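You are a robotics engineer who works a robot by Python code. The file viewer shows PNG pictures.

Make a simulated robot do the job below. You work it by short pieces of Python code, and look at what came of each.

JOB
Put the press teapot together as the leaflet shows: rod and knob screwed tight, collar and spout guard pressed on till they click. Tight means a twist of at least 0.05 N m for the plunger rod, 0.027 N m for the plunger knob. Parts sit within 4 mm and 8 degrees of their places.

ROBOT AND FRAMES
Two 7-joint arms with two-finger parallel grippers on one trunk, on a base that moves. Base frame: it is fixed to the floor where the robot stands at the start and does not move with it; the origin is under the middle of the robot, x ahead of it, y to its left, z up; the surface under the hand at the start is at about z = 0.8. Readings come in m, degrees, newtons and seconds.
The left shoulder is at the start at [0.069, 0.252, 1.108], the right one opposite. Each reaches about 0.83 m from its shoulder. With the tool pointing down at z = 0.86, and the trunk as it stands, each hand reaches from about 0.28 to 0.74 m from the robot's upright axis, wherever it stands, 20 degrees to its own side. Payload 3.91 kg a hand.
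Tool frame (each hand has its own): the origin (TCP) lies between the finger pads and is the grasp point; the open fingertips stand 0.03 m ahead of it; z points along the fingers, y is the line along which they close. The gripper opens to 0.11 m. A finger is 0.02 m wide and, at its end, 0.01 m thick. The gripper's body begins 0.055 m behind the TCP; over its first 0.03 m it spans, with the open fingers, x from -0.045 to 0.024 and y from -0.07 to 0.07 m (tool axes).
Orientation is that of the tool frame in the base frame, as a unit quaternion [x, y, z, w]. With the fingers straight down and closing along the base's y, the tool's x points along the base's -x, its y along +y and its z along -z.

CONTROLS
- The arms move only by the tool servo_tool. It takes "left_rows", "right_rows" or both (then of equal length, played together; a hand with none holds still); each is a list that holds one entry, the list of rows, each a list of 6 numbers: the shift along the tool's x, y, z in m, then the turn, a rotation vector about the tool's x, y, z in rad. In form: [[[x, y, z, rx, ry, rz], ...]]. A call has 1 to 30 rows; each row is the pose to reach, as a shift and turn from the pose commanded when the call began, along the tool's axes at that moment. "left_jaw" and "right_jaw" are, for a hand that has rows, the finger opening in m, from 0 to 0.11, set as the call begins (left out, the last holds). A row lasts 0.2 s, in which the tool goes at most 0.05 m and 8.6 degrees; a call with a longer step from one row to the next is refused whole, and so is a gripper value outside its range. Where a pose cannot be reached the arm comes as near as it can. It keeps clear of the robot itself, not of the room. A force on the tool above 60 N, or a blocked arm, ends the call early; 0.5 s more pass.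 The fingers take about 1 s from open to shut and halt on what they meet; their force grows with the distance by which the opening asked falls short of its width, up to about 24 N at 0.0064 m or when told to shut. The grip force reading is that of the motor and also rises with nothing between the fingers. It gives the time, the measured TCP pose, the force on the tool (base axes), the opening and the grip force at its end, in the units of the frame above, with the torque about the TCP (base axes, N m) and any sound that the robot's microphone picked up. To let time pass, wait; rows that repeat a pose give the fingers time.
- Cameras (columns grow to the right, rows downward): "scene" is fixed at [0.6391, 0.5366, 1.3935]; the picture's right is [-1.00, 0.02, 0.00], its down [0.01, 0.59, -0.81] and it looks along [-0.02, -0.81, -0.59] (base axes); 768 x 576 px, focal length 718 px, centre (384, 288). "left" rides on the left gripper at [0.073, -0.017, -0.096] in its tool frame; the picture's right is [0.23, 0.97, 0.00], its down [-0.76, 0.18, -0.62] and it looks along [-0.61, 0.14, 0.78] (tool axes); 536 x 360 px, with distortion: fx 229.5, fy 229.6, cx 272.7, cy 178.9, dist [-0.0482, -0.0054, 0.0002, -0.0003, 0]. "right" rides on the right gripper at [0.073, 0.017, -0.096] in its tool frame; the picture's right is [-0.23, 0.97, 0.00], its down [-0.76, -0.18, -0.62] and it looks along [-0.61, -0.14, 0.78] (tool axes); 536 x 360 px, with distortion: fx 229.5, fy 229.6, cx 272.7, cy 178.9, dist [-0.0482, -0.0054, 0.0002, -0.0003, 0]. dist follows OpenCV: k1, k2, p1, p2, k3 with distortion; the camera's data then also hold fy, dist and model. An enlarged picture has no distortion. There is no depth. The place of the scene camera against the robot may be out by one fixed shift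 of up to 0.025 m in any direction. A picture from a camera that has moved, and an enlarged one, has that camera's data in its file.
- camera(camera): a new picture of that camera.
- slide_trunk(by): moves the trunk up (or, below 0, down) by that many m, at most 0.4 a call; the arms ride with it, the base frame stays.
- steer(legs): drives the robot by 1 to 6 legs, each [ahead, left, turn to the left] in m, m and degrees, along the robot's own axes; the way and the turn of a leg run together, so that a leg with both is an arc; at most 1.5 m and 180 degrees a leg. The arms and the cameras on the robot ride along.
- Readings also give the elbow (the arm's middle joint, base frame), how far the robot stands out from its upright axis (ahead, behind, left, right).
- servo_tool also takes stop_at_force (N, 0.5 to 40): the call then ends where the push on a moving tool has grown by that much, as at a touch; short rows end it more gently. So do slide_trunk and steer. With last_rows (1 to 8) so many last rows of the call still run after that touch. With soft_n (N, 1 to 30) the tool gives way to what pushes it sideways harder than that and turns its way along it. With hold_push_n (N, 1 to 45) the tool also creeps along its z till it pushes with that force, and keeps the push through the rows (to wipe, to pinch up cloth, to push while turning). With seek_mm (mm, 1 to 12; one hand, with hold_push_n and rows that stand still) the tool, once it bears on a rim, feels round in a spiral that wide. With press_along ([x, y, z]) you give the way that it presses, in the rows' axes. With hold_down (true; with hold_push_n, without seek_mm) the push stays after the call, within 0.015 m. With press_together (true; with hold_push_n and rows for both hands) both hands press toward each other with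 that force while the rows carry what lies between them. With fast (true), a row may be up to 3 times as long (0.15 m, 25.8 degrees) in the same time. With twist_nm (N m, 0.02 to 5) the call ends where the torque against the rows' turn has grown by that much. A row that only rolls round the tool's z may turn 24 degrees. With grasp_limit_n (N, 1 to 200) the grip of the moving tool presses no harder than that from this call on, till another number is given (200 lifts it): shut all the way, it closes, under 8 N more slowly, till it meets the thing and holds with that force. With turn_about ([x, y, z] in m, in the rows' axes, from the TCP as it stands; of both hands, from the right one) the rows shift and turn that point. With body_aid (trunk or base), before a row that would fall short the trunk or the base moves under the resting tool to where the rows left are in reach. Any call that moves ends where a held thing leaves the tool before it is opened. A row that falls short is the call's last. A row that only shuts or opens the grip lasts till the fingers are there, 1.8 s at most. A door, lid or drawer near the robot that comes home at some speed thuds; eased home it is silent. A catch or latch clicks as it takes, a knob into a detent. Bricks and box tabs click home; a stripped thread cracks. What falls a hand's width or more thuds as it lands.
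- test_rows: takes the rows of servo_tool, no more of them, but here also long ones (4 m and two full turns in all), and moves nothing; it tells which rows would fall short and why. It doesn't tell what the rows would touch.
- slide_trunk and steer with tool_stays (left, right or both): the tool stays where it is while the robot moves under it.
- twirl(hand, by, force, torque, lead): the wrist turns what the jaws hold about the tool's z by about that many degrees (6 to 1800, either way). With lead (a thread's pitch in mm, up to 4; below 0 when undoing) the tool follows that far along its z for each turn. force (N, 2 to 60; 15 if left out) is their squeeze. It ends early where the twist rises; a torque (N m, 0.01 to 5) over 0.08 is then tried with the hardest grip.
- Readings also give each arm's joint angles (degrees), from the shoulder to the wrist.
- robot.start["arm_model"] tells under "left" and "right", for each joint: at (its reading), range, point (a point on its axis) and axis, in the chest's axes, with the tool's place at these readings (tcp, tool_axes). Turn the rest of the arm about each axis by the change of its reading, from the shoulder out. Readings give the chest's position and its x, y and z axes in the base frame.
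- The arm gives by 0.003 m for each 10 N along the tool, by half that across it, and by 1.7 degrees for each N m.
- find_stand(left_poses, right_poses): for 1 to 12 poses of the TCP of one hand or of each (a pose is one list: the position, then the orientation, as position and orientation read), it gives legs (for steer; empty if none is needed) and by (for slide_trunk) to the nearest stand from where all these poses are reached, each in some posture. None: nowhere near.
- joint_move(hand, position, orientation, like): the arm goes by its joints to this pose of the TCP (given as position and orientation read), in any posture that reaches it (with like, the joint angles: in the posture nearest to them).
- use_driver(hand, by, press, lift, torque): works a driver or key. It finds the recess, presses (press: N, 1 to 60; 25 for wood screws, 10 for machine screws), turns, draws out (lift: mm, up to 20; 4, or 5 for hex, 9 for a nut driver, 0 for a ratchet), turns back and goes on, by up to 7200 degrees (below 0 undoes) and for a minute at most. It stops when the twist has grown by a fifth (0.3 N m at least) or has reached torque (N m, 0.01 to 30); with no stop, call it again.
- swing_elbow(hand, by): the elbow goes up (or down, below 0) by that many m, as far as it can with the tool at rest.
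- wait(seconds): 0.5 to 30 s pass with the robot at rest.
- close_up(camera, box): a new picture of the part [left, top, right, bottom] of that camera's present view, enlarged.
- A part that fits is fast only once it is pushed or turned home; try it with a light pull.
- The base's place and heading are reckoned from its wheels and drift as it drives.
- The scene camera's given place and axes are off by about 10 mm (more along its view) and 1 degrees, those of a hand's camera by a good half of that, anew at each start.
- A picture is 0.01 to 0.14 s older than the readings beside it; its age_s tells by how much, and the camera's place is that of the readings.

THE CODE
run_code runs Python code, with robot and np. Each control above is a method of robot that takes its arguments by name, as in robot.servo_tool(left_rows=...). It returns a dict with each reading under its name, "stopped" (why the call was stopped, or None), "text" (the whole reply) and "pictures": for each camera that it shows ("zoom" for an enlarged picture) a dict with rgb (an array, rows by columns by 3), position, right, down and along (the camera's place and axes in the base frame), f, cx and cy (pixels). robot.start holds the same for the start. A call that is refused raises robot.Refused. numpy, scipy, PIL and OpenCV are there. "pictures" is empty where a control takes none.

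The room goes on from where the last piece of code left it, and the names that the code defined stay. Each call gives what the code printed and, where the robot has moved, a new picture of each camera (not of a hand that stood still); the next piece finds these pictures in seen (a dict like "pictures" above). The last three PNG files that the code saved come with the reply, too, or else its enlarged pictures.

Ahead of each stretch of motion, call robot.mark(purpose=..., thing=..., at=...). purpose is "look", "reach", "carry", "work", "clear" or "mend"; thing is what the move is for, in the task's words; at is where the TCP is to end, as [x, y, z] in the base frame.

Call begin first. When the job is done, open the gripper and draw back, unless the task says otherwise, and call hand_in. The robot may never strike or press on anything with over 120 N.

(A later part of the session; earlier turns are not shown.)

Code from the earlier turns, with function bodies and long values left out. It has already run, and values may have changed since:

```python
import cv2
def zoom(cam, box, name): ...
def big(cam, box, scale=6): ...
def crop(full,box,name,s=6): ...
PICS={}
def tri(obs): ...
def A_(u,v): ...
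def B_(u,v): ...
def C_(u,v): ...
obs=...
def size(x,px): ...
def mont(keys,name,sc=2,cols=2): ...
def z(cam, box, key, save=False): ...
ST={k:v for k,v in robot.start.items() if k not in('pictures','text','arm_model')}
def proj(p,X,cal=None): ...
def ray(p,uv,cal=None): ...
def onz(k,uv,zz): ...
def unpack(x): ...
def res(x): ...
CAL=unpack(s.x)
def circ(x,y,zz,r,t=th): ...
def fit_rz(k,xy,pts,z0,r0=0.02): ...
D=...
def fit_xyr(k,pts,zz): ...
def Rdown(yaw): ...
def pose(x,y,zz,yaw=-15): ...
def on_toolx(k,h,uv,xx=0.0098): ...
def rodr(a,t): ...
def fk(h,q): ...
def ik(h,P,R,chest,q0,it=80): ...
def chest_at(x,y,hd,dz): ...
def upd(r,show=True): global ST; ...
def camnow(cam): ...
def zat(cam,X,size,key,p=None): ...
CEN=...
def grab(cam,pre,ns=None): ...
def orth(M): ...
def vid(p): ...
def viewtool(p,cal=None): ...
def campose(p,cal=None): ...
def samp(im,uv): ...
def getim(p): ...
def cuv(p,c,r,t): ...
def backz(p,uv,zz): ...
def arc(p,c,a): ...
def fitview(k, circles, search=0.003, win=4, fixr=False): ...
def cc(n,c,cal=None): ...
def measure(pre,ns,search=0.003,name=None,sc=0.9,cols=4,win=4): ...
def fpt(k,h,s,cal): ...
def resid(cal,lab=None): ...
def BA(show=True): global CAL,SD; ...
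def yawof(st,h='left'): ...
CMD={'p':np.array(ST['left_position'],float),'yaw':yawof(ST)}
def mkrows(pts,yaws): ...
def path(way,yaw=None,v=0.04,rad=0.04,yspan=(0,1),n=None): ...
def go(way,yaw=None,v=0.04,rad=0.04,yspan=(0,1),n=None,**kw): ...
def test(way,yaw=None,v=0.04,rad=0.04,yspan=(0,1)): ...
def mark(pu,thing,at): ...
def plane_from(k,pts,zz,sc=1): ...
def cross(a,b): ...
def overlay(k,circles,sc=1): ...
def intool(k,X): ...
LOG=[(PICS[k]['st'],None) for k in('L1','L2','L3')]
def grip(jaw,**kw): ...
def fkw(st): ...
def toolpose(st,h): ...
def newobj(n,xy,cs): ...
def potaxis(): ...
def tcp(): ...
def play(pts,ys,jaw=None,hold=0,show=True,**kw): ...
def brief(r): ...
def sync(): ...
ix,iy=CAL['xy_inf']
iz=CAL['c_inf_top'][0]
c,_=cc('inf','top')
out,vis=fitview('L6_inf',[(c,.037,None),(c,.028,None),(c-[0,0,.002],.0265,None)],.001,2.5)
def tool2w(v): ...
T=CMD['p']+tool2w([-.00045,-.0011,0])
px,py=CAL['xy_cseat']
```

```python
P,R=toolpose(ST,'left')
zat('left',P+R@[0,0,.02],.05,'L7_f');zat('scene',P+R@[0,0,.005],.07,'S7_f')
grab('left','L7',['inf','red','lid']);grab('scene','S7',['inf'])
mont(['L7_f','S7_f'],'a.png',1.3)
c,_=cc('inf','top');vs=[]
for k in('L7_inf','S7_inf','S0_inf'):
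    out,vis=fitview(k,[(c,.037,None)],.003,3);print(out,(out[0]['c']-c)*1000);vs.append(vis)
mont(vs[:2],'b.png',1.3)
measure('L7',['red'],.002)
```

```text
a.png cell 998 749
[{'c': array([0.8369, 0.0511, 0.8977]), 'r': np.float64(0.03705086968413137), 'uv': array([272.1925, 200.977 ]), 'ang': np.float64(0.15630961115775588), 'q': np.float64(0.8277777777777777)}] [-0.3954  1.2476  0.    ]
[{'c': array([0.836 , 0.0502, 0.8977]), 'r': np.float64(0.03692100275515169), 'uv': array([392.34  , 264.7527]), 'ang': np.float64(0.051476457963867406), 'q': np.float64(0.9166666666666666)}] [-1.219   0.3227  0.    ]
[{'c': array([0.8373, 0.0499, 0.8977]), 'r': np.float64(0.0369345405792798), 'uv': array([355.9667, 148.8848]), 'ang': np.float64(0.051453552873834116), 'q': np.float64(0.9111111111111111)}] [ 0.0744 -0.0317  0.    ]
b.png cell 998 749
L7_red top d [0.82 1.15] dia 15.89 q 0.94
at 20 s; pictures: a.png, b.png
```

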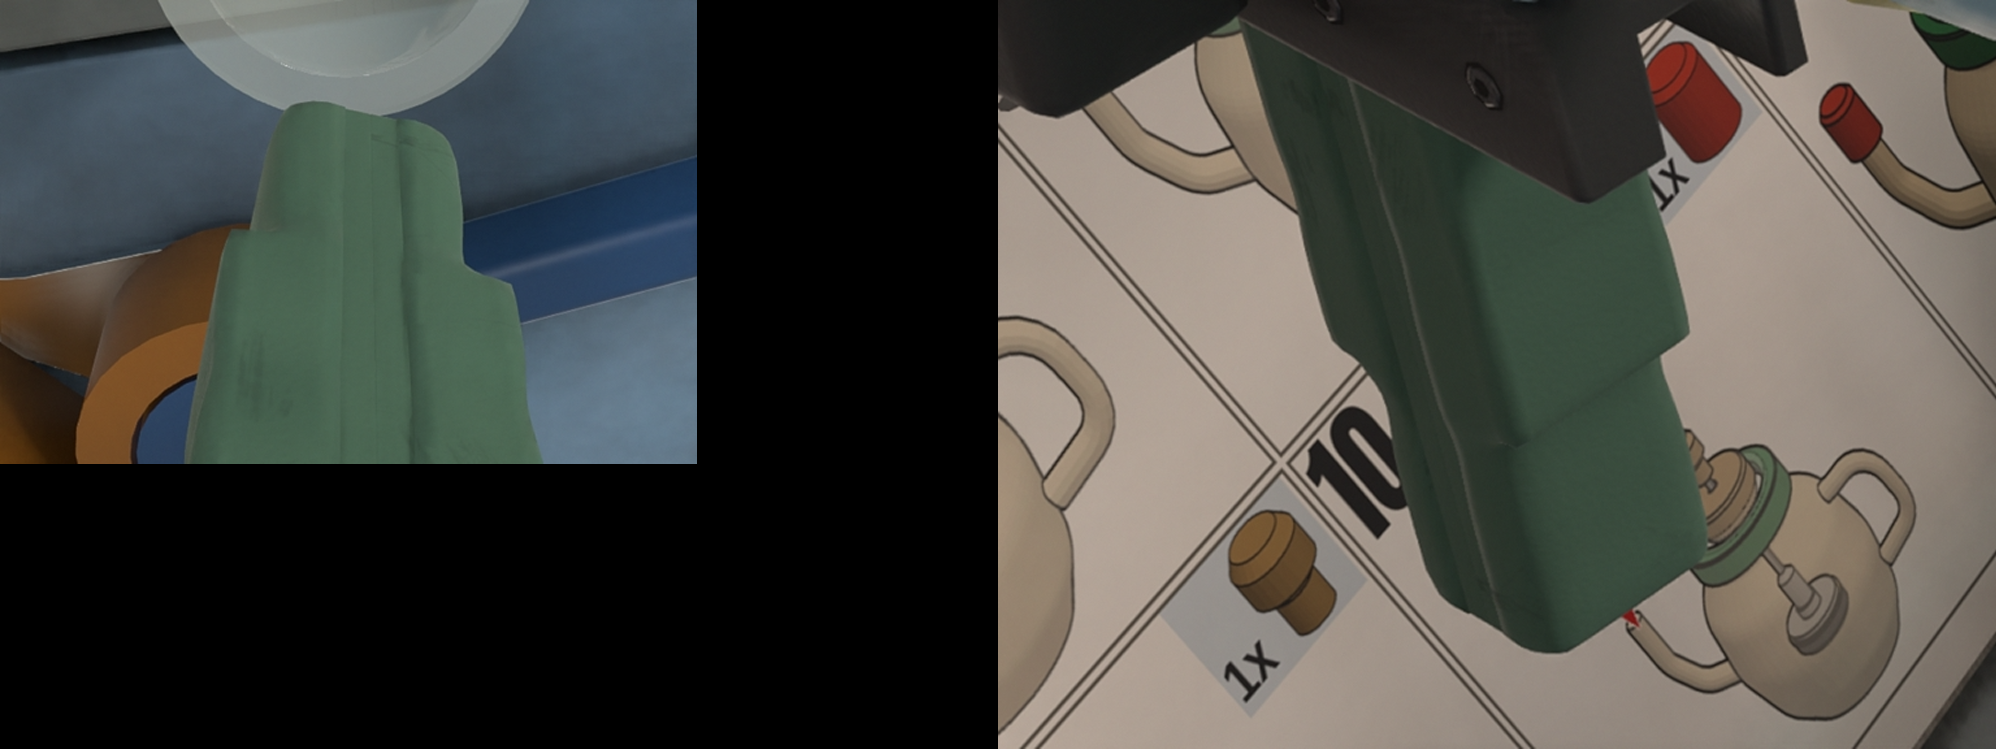

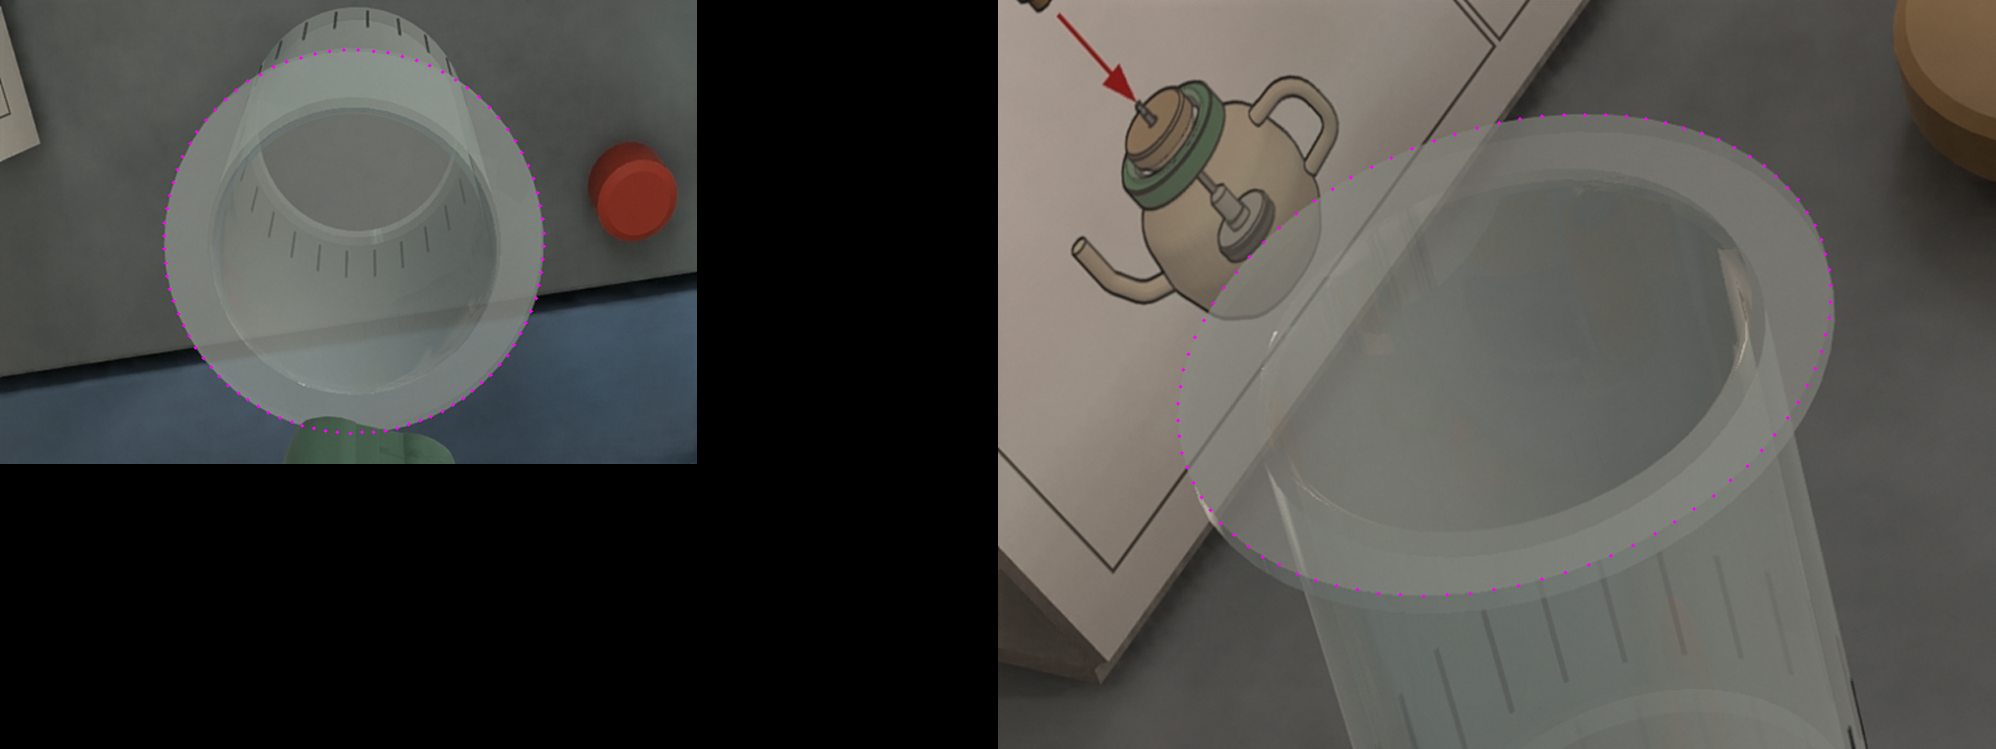

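```python
for s_,c_ in LOG: print(s_['time'],s_['left_position'],np.round((fkw(s_)[0]-s_['left_position'])*1000,1),s_['chest position'],s_['chest axes'][0],s_['robot x, y, heading'])
T=np.array([.8369,.0511,iz+.0197])
mark('mend','infuser',T)
r=go([[T[0],T[1],.98],T],50,jaw=.09,v=.025)
grab('left','L8',['inf','red'])
out,vis=fitview('L8_inf',[(c,.037,None),(c,.0278,None)],.002,2.5)
for o in out: print(o['c'],o['r']*2,o['q'],intool('L8_inf',o['c'])*1000)
measure('L8',['red'],.002)
```

```text
2.4 [0.6377, -0.3047, 1.1791] [-0.2  0.3 -0.3] [0.1897, -0.1988, 1.118] [0.8084, -0.3301, -0.4874] [0.1397, -0.1755, -22.1]
4.8 [0.6451, -0.059, 1.0198] [-0.7 -0.9 -0.4] [0.1896, -0.1988, 1.1177] [0.8082, -0.3302, -0.4876] [0.1398, -0.1757, -22.1]
7.2 [0.6704, 0.0896, 0.8318] [0.2 0.5 1.1] [0.1896, -0.1986, 1.1178] [0.8083, -0.3303, -0.4875] [0.1398, -0.1757, -22.1]
8.2 [0.6703, 0.0895, 0.8314] [-0.1  0.1  1.5] [0.1896, -0.1987, 1.1177] [0.8082, -0.3303, -0.4875] [0.1398, -0.1757, -22.1]
10.8 [0.6561, -0.0887, 0.9582] [ 0.9 -0.4 -1.1] [0.1897, -0.1986, 1.1177] [0.8082, -0.3303, -0.4876] [0.1398, -0.1757, -22.1]
13.3 [0.655, -0.0894, 0.9399] [ 0.7 -0.7  0.1] [0.1895, -0.1987, 1.1177] [0.8082, -0.3302, -0.4876] [0.1398, -0.1757, -22.1]
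14.0 [0.655, -0.0895, 0.9399] [ 0.1 -0.4  0. ] [0.1886, -0.1984, 1.1181] [0.8085, -0.3302, -0.4871] [0.1398, -0.1757, -22.1]
14.9 [0.655, -0.0893, 0.9399] [ 0.2 -0.6 -0.8] [0.1893, -0.1985, 1.1171] [0.8081, -0.3303, -0.4877] [0.1398, -0.1757, -22.1]
15.5 [0.6552, -0.0894, 0.9402] [-0.1 -0.6 -1. ] [0.1892, -0.1986, 1.1172] [0.8082, -0.3303, -0.4876] [0.1398, -0.1757, -22.1]
17.9 [0.8366, 0.0502, 0.9217] [-0.7  0.2 -0.1] [0.1886, -0.199, 1.1186] [0.8087, -0.3305, -0.4866] [0.1398, -0.1757, -22.1]
18.9 [0.8378, 0.0507, 0.9215] [ 0.   0.5 -0.1] [0.1893, -0.1978, 1.1177] [0.8084, -0.3304, -0.4872] [0.1398, -0.1757, -22.1]
20.3 [0.8341, 0.0468, 1.0259] [-0.5  0.8  0.5] [0.1895, -0.1977, 1.1177] [0.8083, -0.3304, -0.4873] [0.1398, -0.1757, -22.1]
t 22.0 tcp [0.8363 0.0514 0.9169] yaw 50.0 lean [0.08 0.21] F [0.0, -0.5, -0.1] T [-0.01, 0.02, -0.02] w 0.0899 0.1 q [120.3, 61.8, -91.9, 77.9, -89.5, 89.3, -91.7]
   fk-cmd [-0.56  0.35 -0.54] -0.01
[0.8366 0.0517 0.8977] 0.07392776657173858 0.8555555555555555 [-0.3017 -0.0198 19.1953]
[0.8366 0.0517 0.8977] 0.05580058789558761 0.9 [-0.2772 -0.0143 19.1952]
L8_red top d [0.61 1.47] dia 15.86 q 0.98
at 22 s; pictures: scene, left, 173_zoom.png, 174_zoom.png
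```

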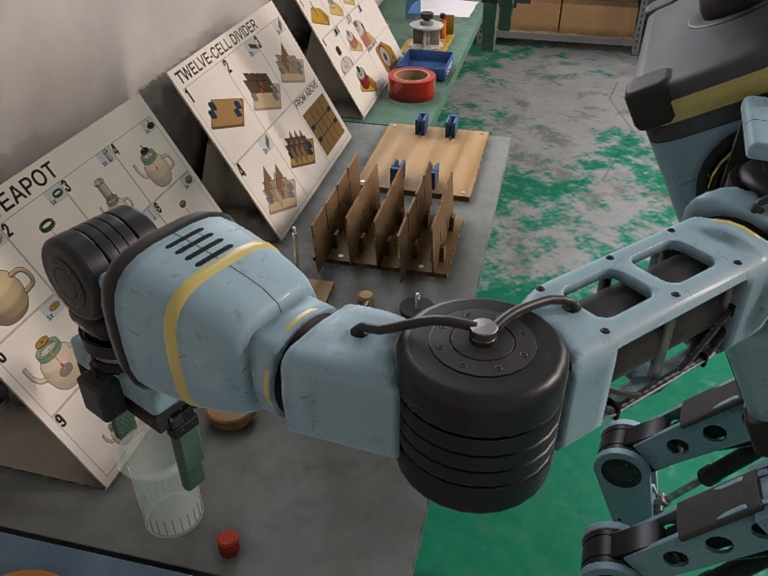

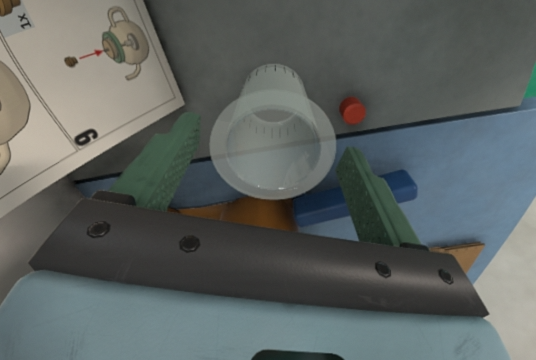

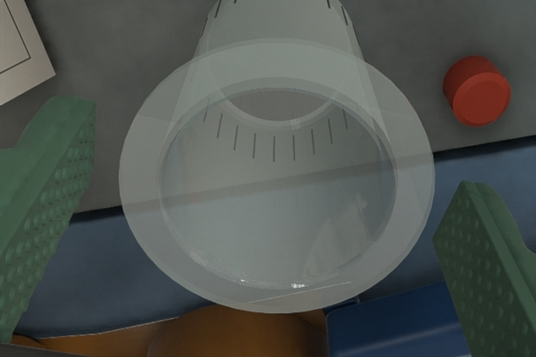

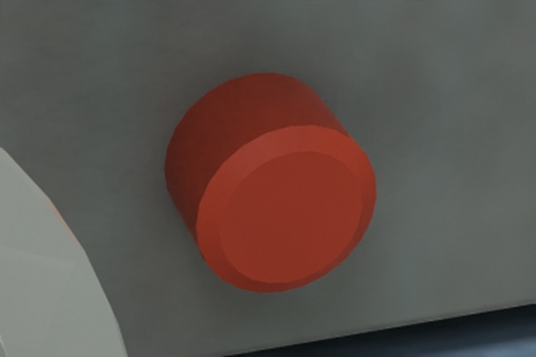

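```python
r=grip(0.0)
T=CMD['p'].copy()
if ST['left_gripper_width']>.068:
    mark('carry','infuser',[px,py,1.047])
    pts,ys=path([[T[0],T[1],1.058],[px+.0005,py+.001,1.058],[px+.0005,py+.001,1.047]],65,v=.03,rad=[.07,.04],yspan=(.2,.9))
    pts=[T+[0,0,.0015],T+[0,0,.0045]]+list(pts);ys=[CMD['yaw']]*2+list(ys)
    r=play(pts,ys)
    if not r['stopped']:
        CEN['ih']=([px,py,1.028],.085)
        grab('left','L9',['ih','cpot','lid','sil','yel']);grab('scene','S9',['cpot']);mont(['L9_ih','L9_cpot'],'a.png',1.7);mont(['S9_cpot'],'b.png',1.5)
```

```text
t 23.1 tcp [0.8366 0.0512 0.9175] yaw 50.0 lean [0.15 0.13] F [-0.8, -1.0, 0.0] T [0.02, -0.02, -0.02] w 0.0732 24.3 q [120.3, 61.8, -91.8, 77.9, -89.5, 89.3, -91.7]
   fk-cmd [-0.34  0.08  0.05] -0.02
t 26.6 tcp [ 0.655  -0.0879  1.0468] yaw 64.8 lean [0.05 0.25] F [0.0, 0.1, -1.1] T [-0.03, 0.02, -0.01] w 0.0732 23.9 q [136.1, 58.0, -87.3, 115.1, -74.5, 101.7, -34.1]
   fk-cmd [-1.18  0.01 -0.23] -0.19
a.png cell 911 607
b.png cell 1152 864
at 27 s; pictures: scene, left, a.png, b.png
```

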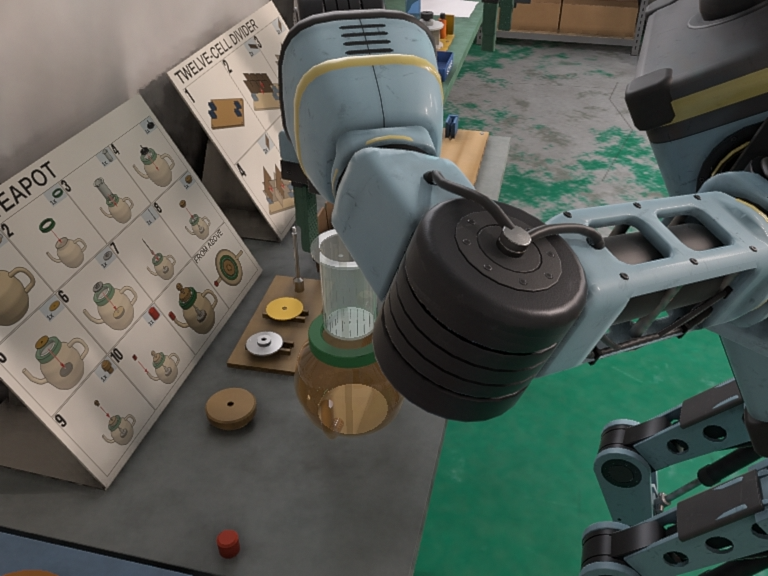

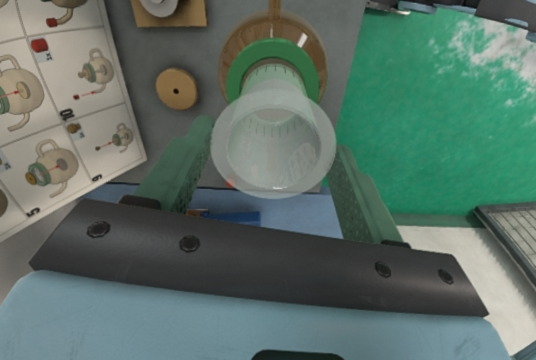

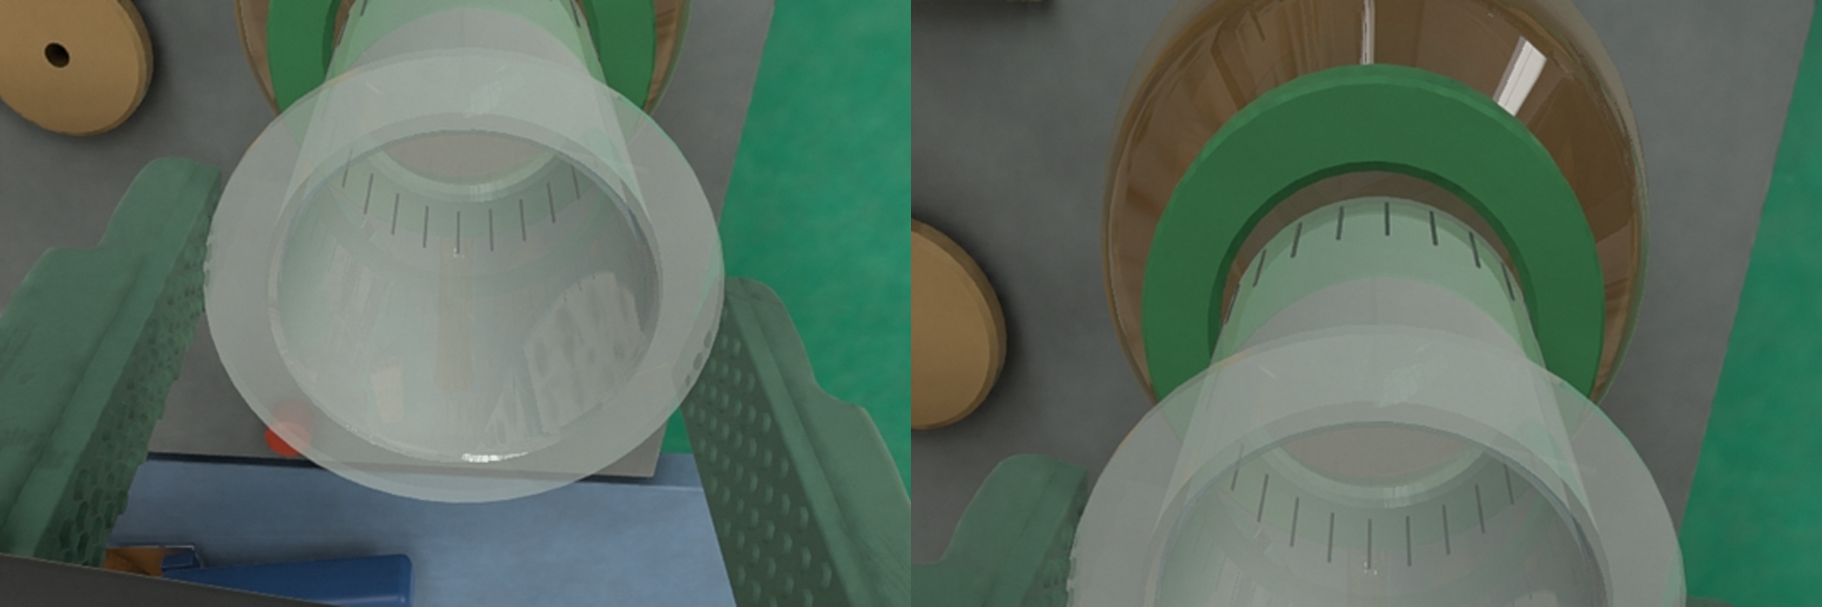

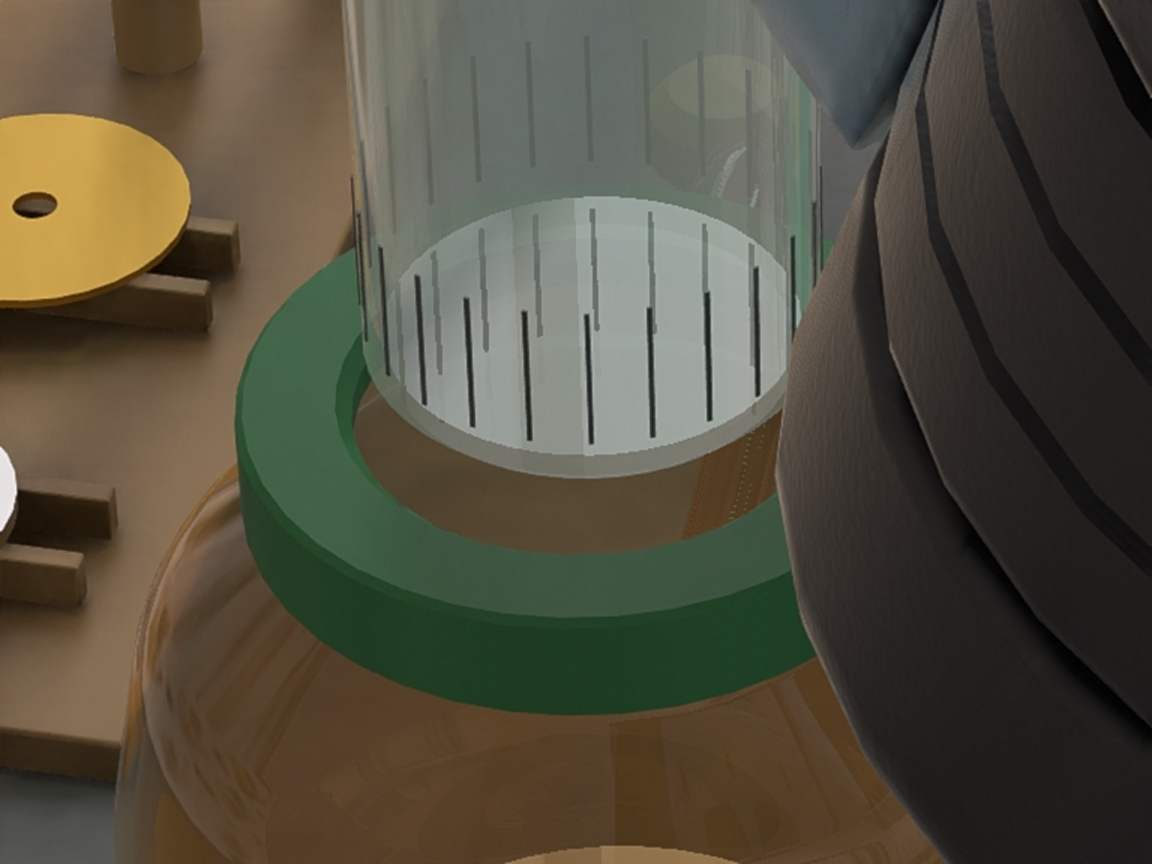

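```python
def fv(k,circles,search=.002,win=3,show=True):
    out,vis=fitview(k,circles,search,win)
    for o in out:
        if show: print(k,None if o is None else (np.round(o['c']*1000,2),'dia %.2f q %.2f'%(o['r']*2000,o['q']), np.round(intool(k,o['c'])*1000,2) if PICS[k]['cam']!='scene' else ''))
    VIS.append(vis);return out
VIS=[]
cs,_=cc('cseat','in');P=tcp()
fv('L9_cpot',[(cs,.032,(-80,80)),(cs-[0,0,.002],.030,(-70,70))])
fv('S9_cpot',[(cs,.032,(-100,50)),(cs,.0441,(-120,35))])
fv('L9_ih',[(P-[0,0,.0195],.037,None),(P-[0,0,.0195],.0278,None)])
# infuser height from the earlier views
ci,_=cc('inf','top');fv('S0_inf',[(np.r_[ci[:2],.802],.029,(-80,80))],.003)
cb=P-[0,0,.0195+.096]
fv('L9_cpot',[(cb,.029,(-60,60))],.004);fv('S9_cpot',[(cb,.029,(-80,55))],.004)
measure('L9',['lid','sil']);mont(VIS,'a.png',.8,3)
```

```text
L9_cpot (array([655.9 , -88.26, 920.64]), 'dia 64.18 q 1.00', array([  0.45,  -1.08, 126.13]))
L9_cpot (array([655.92, -88.26, 918.64]), 'dia 60.32 q 0.94', array([  0.46,  -1.1 , 128.13]))
S9_cpot (array([655.85, -89.6 , 920.64]), 'dia 64.02 q 0.80', '')
S9_cpot (array([655.74, -89.85, 920.64]), 'dia 88.15 q 0.82', '')
L9_ih (array([ 654.89,  -87.83, 1027.27]), 'dia 73.63 q 0.83', array([ 0.03,  0.12, 19.5 ]))
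L9_ih (array([ 654.86,  -87.81, 1027.27]), 'dia 55.62 q 0.87', array([ 0.03,  0.15, 19.5 ]))
S0_inf (array([837.26,  49.9 , 802.  ]), 'dia 57.85 q 1.00', '')
L9_cpot (array([655.04, -87.67, 931.27]), 'dia 58.15 q 1.00', array([  0.24,  -0.04, 115.5 ]))
S9_cpot (array([655.01, -87.67, 931.27]), 'dia 56.48 q 0.51', '')
L9_lid hole d [0.24 0.78] dia 8.16 q 1.00
L9_lid top d [0.16 0.76] dia 53.76 q 0.77
L9_sil top d [0.02 0.78] dia 45.97 q 0.51
L9_sil hole d [0.06 0.87] dia 7.22 q 0.58
a.png cell 614 461
at 27 s; pictures: a.png
```

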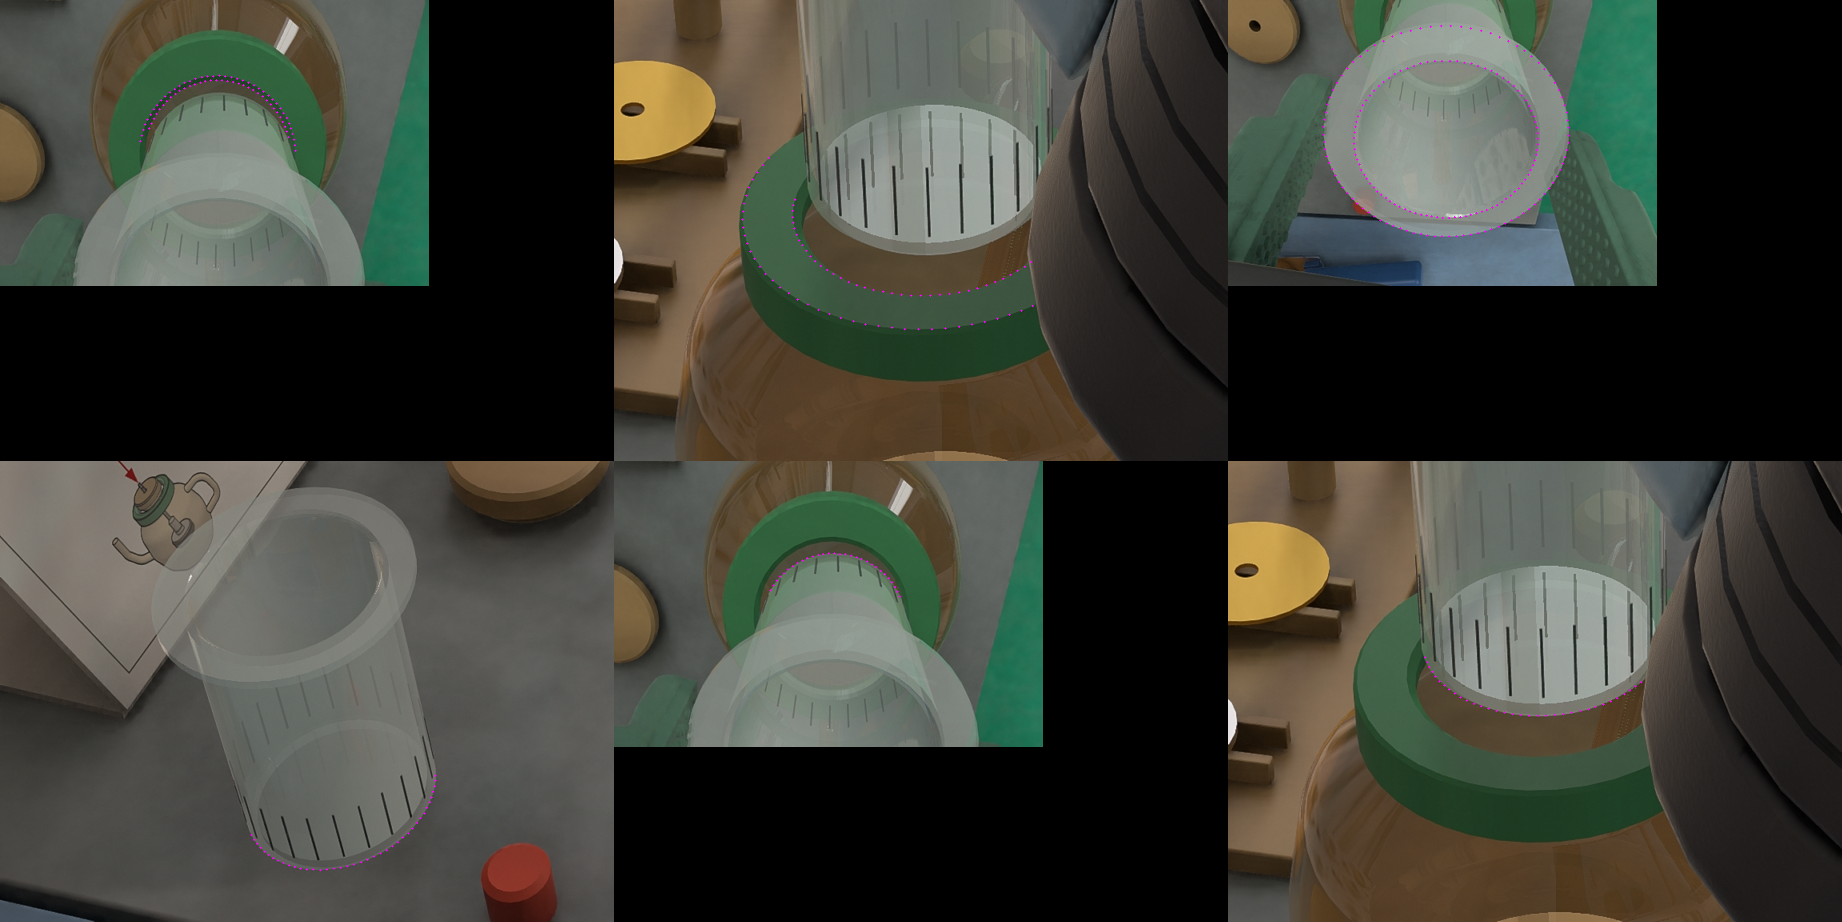

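```python
sync();T=CMD['p']+[.00087,-.00059,0]
mark('carry','infuser',[T[0],T[1],.951])
zs=list(np.arange(1.0425,.955,-.0048))+[.953,.951,.9495,.948,.9465,.945]
r=play([[T[0],T[1],q] for q in zs],[CMD['yaw']]*len(zs),stop_at_force=2.5)
CEN['cpot']=([px,py,.921],.10)
grab('left','L10',['cpot','lid']);grab('scene','S10',['cpot']);mont(['L10_cpot','S10_cpot'],'a.png',1.2)
```

```text
t 31.7 tcp [ 0.6565 -0.0887  0.9521] yaw 64.8 lean [0.11 0.14] F [0.4, 0.7, -0.1] T [-0.01, -0.01, -0.02] w 0.0732 24.2 q [127.0, 60.1, -93.0, 119.3, -84.9, 91.5, -33.8]
   | stopped in row 23 (left hand): the force on the tool changed by as much as was asked; the commanded pose now lies on the row's line, as far along as the tool got
   fk-cmd [0. 0. 0.] 0.0
a.png cell 922 691
at 32 s; pictures: scene, left, a.png
```

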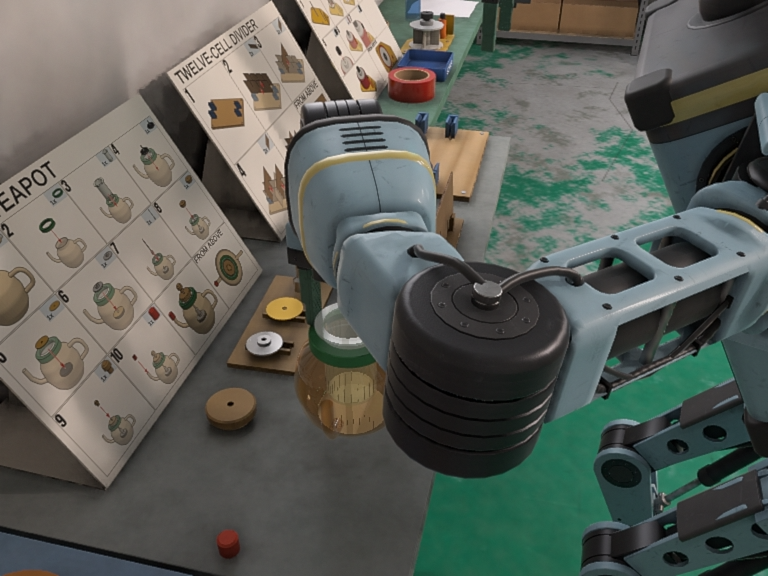

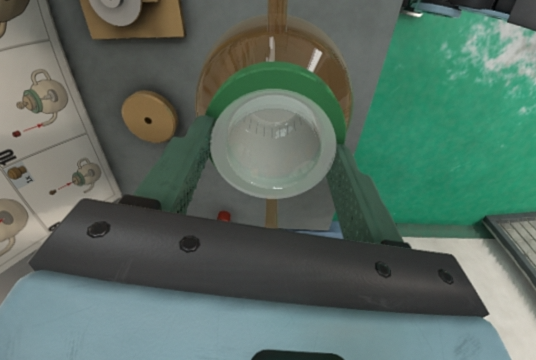

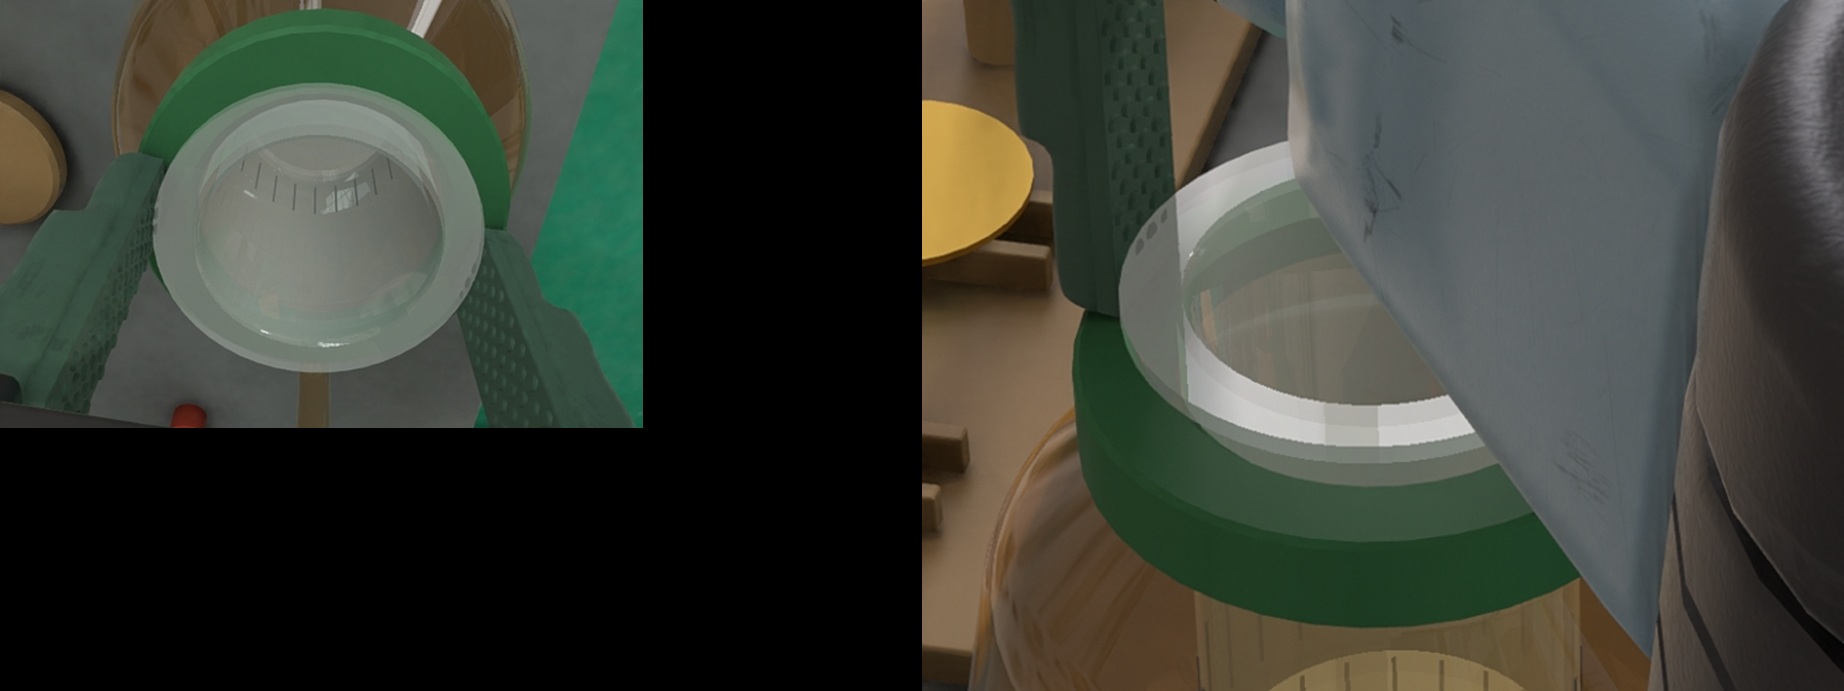

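```python
mark('clear','infuser',CMD['p'])
r=grip(.080)
grab('left','L11',['cpot','lid','sil']);grab('scene','S11',['cpot']);mont(['L11_cpot','S11_cpot'],'a.png',1.2)
def ortho(k,c,zz,half=.045,ppm=10,ang=-15):
    g=(np.arange(int(2*half*1000*ppm))/ppm/1000-half);U,V=np.meshgrid(g,-g);a=np.radians(ang)
    X=np.c_[c[0]+U.ravel()*np.cos(a)-V.ravel()*np.sin(a),c[1]+U.ravel()*np.sin(a)+V.ravel()*np.cos(a),np.full(U.size,zz)]
    uv=(proj(PICS[k],X)-.5).astype(np.float32).reshape(*U.shape,2);im=cv2.remap(PICS[k]['rgb'],uv[...,0],uv[...,1],cv2.INTER_LINEAR)
    n=len(g)
    for t in range(-int(half*100),int(half*100)+1):
        for s_ in range(-int(half*100),int(half*100)+1): cv2.circle(im,(n//2+t*10*ppm,n//2+s_*10*ppm),2,(0,0,255),-1)
    return im
print('board',tri(obs['bc1']),tri(obs['bc3']),cc('yel','top'),cc('sil','top'),cc('rod','tip'),cc('stud','tip'),cc('stud','top'))
mont([ortho('L1_rod',CAL['xy_yel'],.8148),ortho('R0_yel',CAL['xy_yel'],.8148)],'b.png',1);mont([ortho('L1_sil',CAL['xy_sil'],.8148),ortho('R0_sil',CAL['xy_sil'],.8148)],'c.png',1)
```

```text
t 32.2 tcp [ 0.6565 -0.0887  0.9521] yaw 64.8 lean [0.11 0.14] F [0.4, 0.2, 0.2] T [-0.02, -0.03, 0.01] w 0.08 0.1 q [127.0, 60.1, -93.0, 119.3, -84.9, 91.5, -33.8]
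   fk-cmd [0. 0. 0.] 0.0
a.png cell 922 691
board (array([ 0.6816, -0.3463,  0.806 ]), [np.float64(0.5), np.float64(0.5), np.float64(0.1)]) (array([ 0.8137, -0.1725,  0.8069]), [np.float64(0.1), np.float64(0.1)]) (array([ 0.7479, -0.2711,  0.8166]), np.float64(0.02485062397463571)) (array([ 0.7681, -0.1963,  0.8181]), np.float64(0.02290579825248675)) (array([ 0.7319, -0.3269,  0.9111]), np.float64(0.0015907272481177227)) (array([ 0.5659, -0.2795,  0.8302]), np.float64(0.0020205832303457575)) (array([ 0.5659, -0.2795,  0.8072]), np.float64(0.02436505980624429))
b.png cell 900 900
c.png cell 900 900
at 32 s; pictures: scene, left, a.png, b.png, c.png
```

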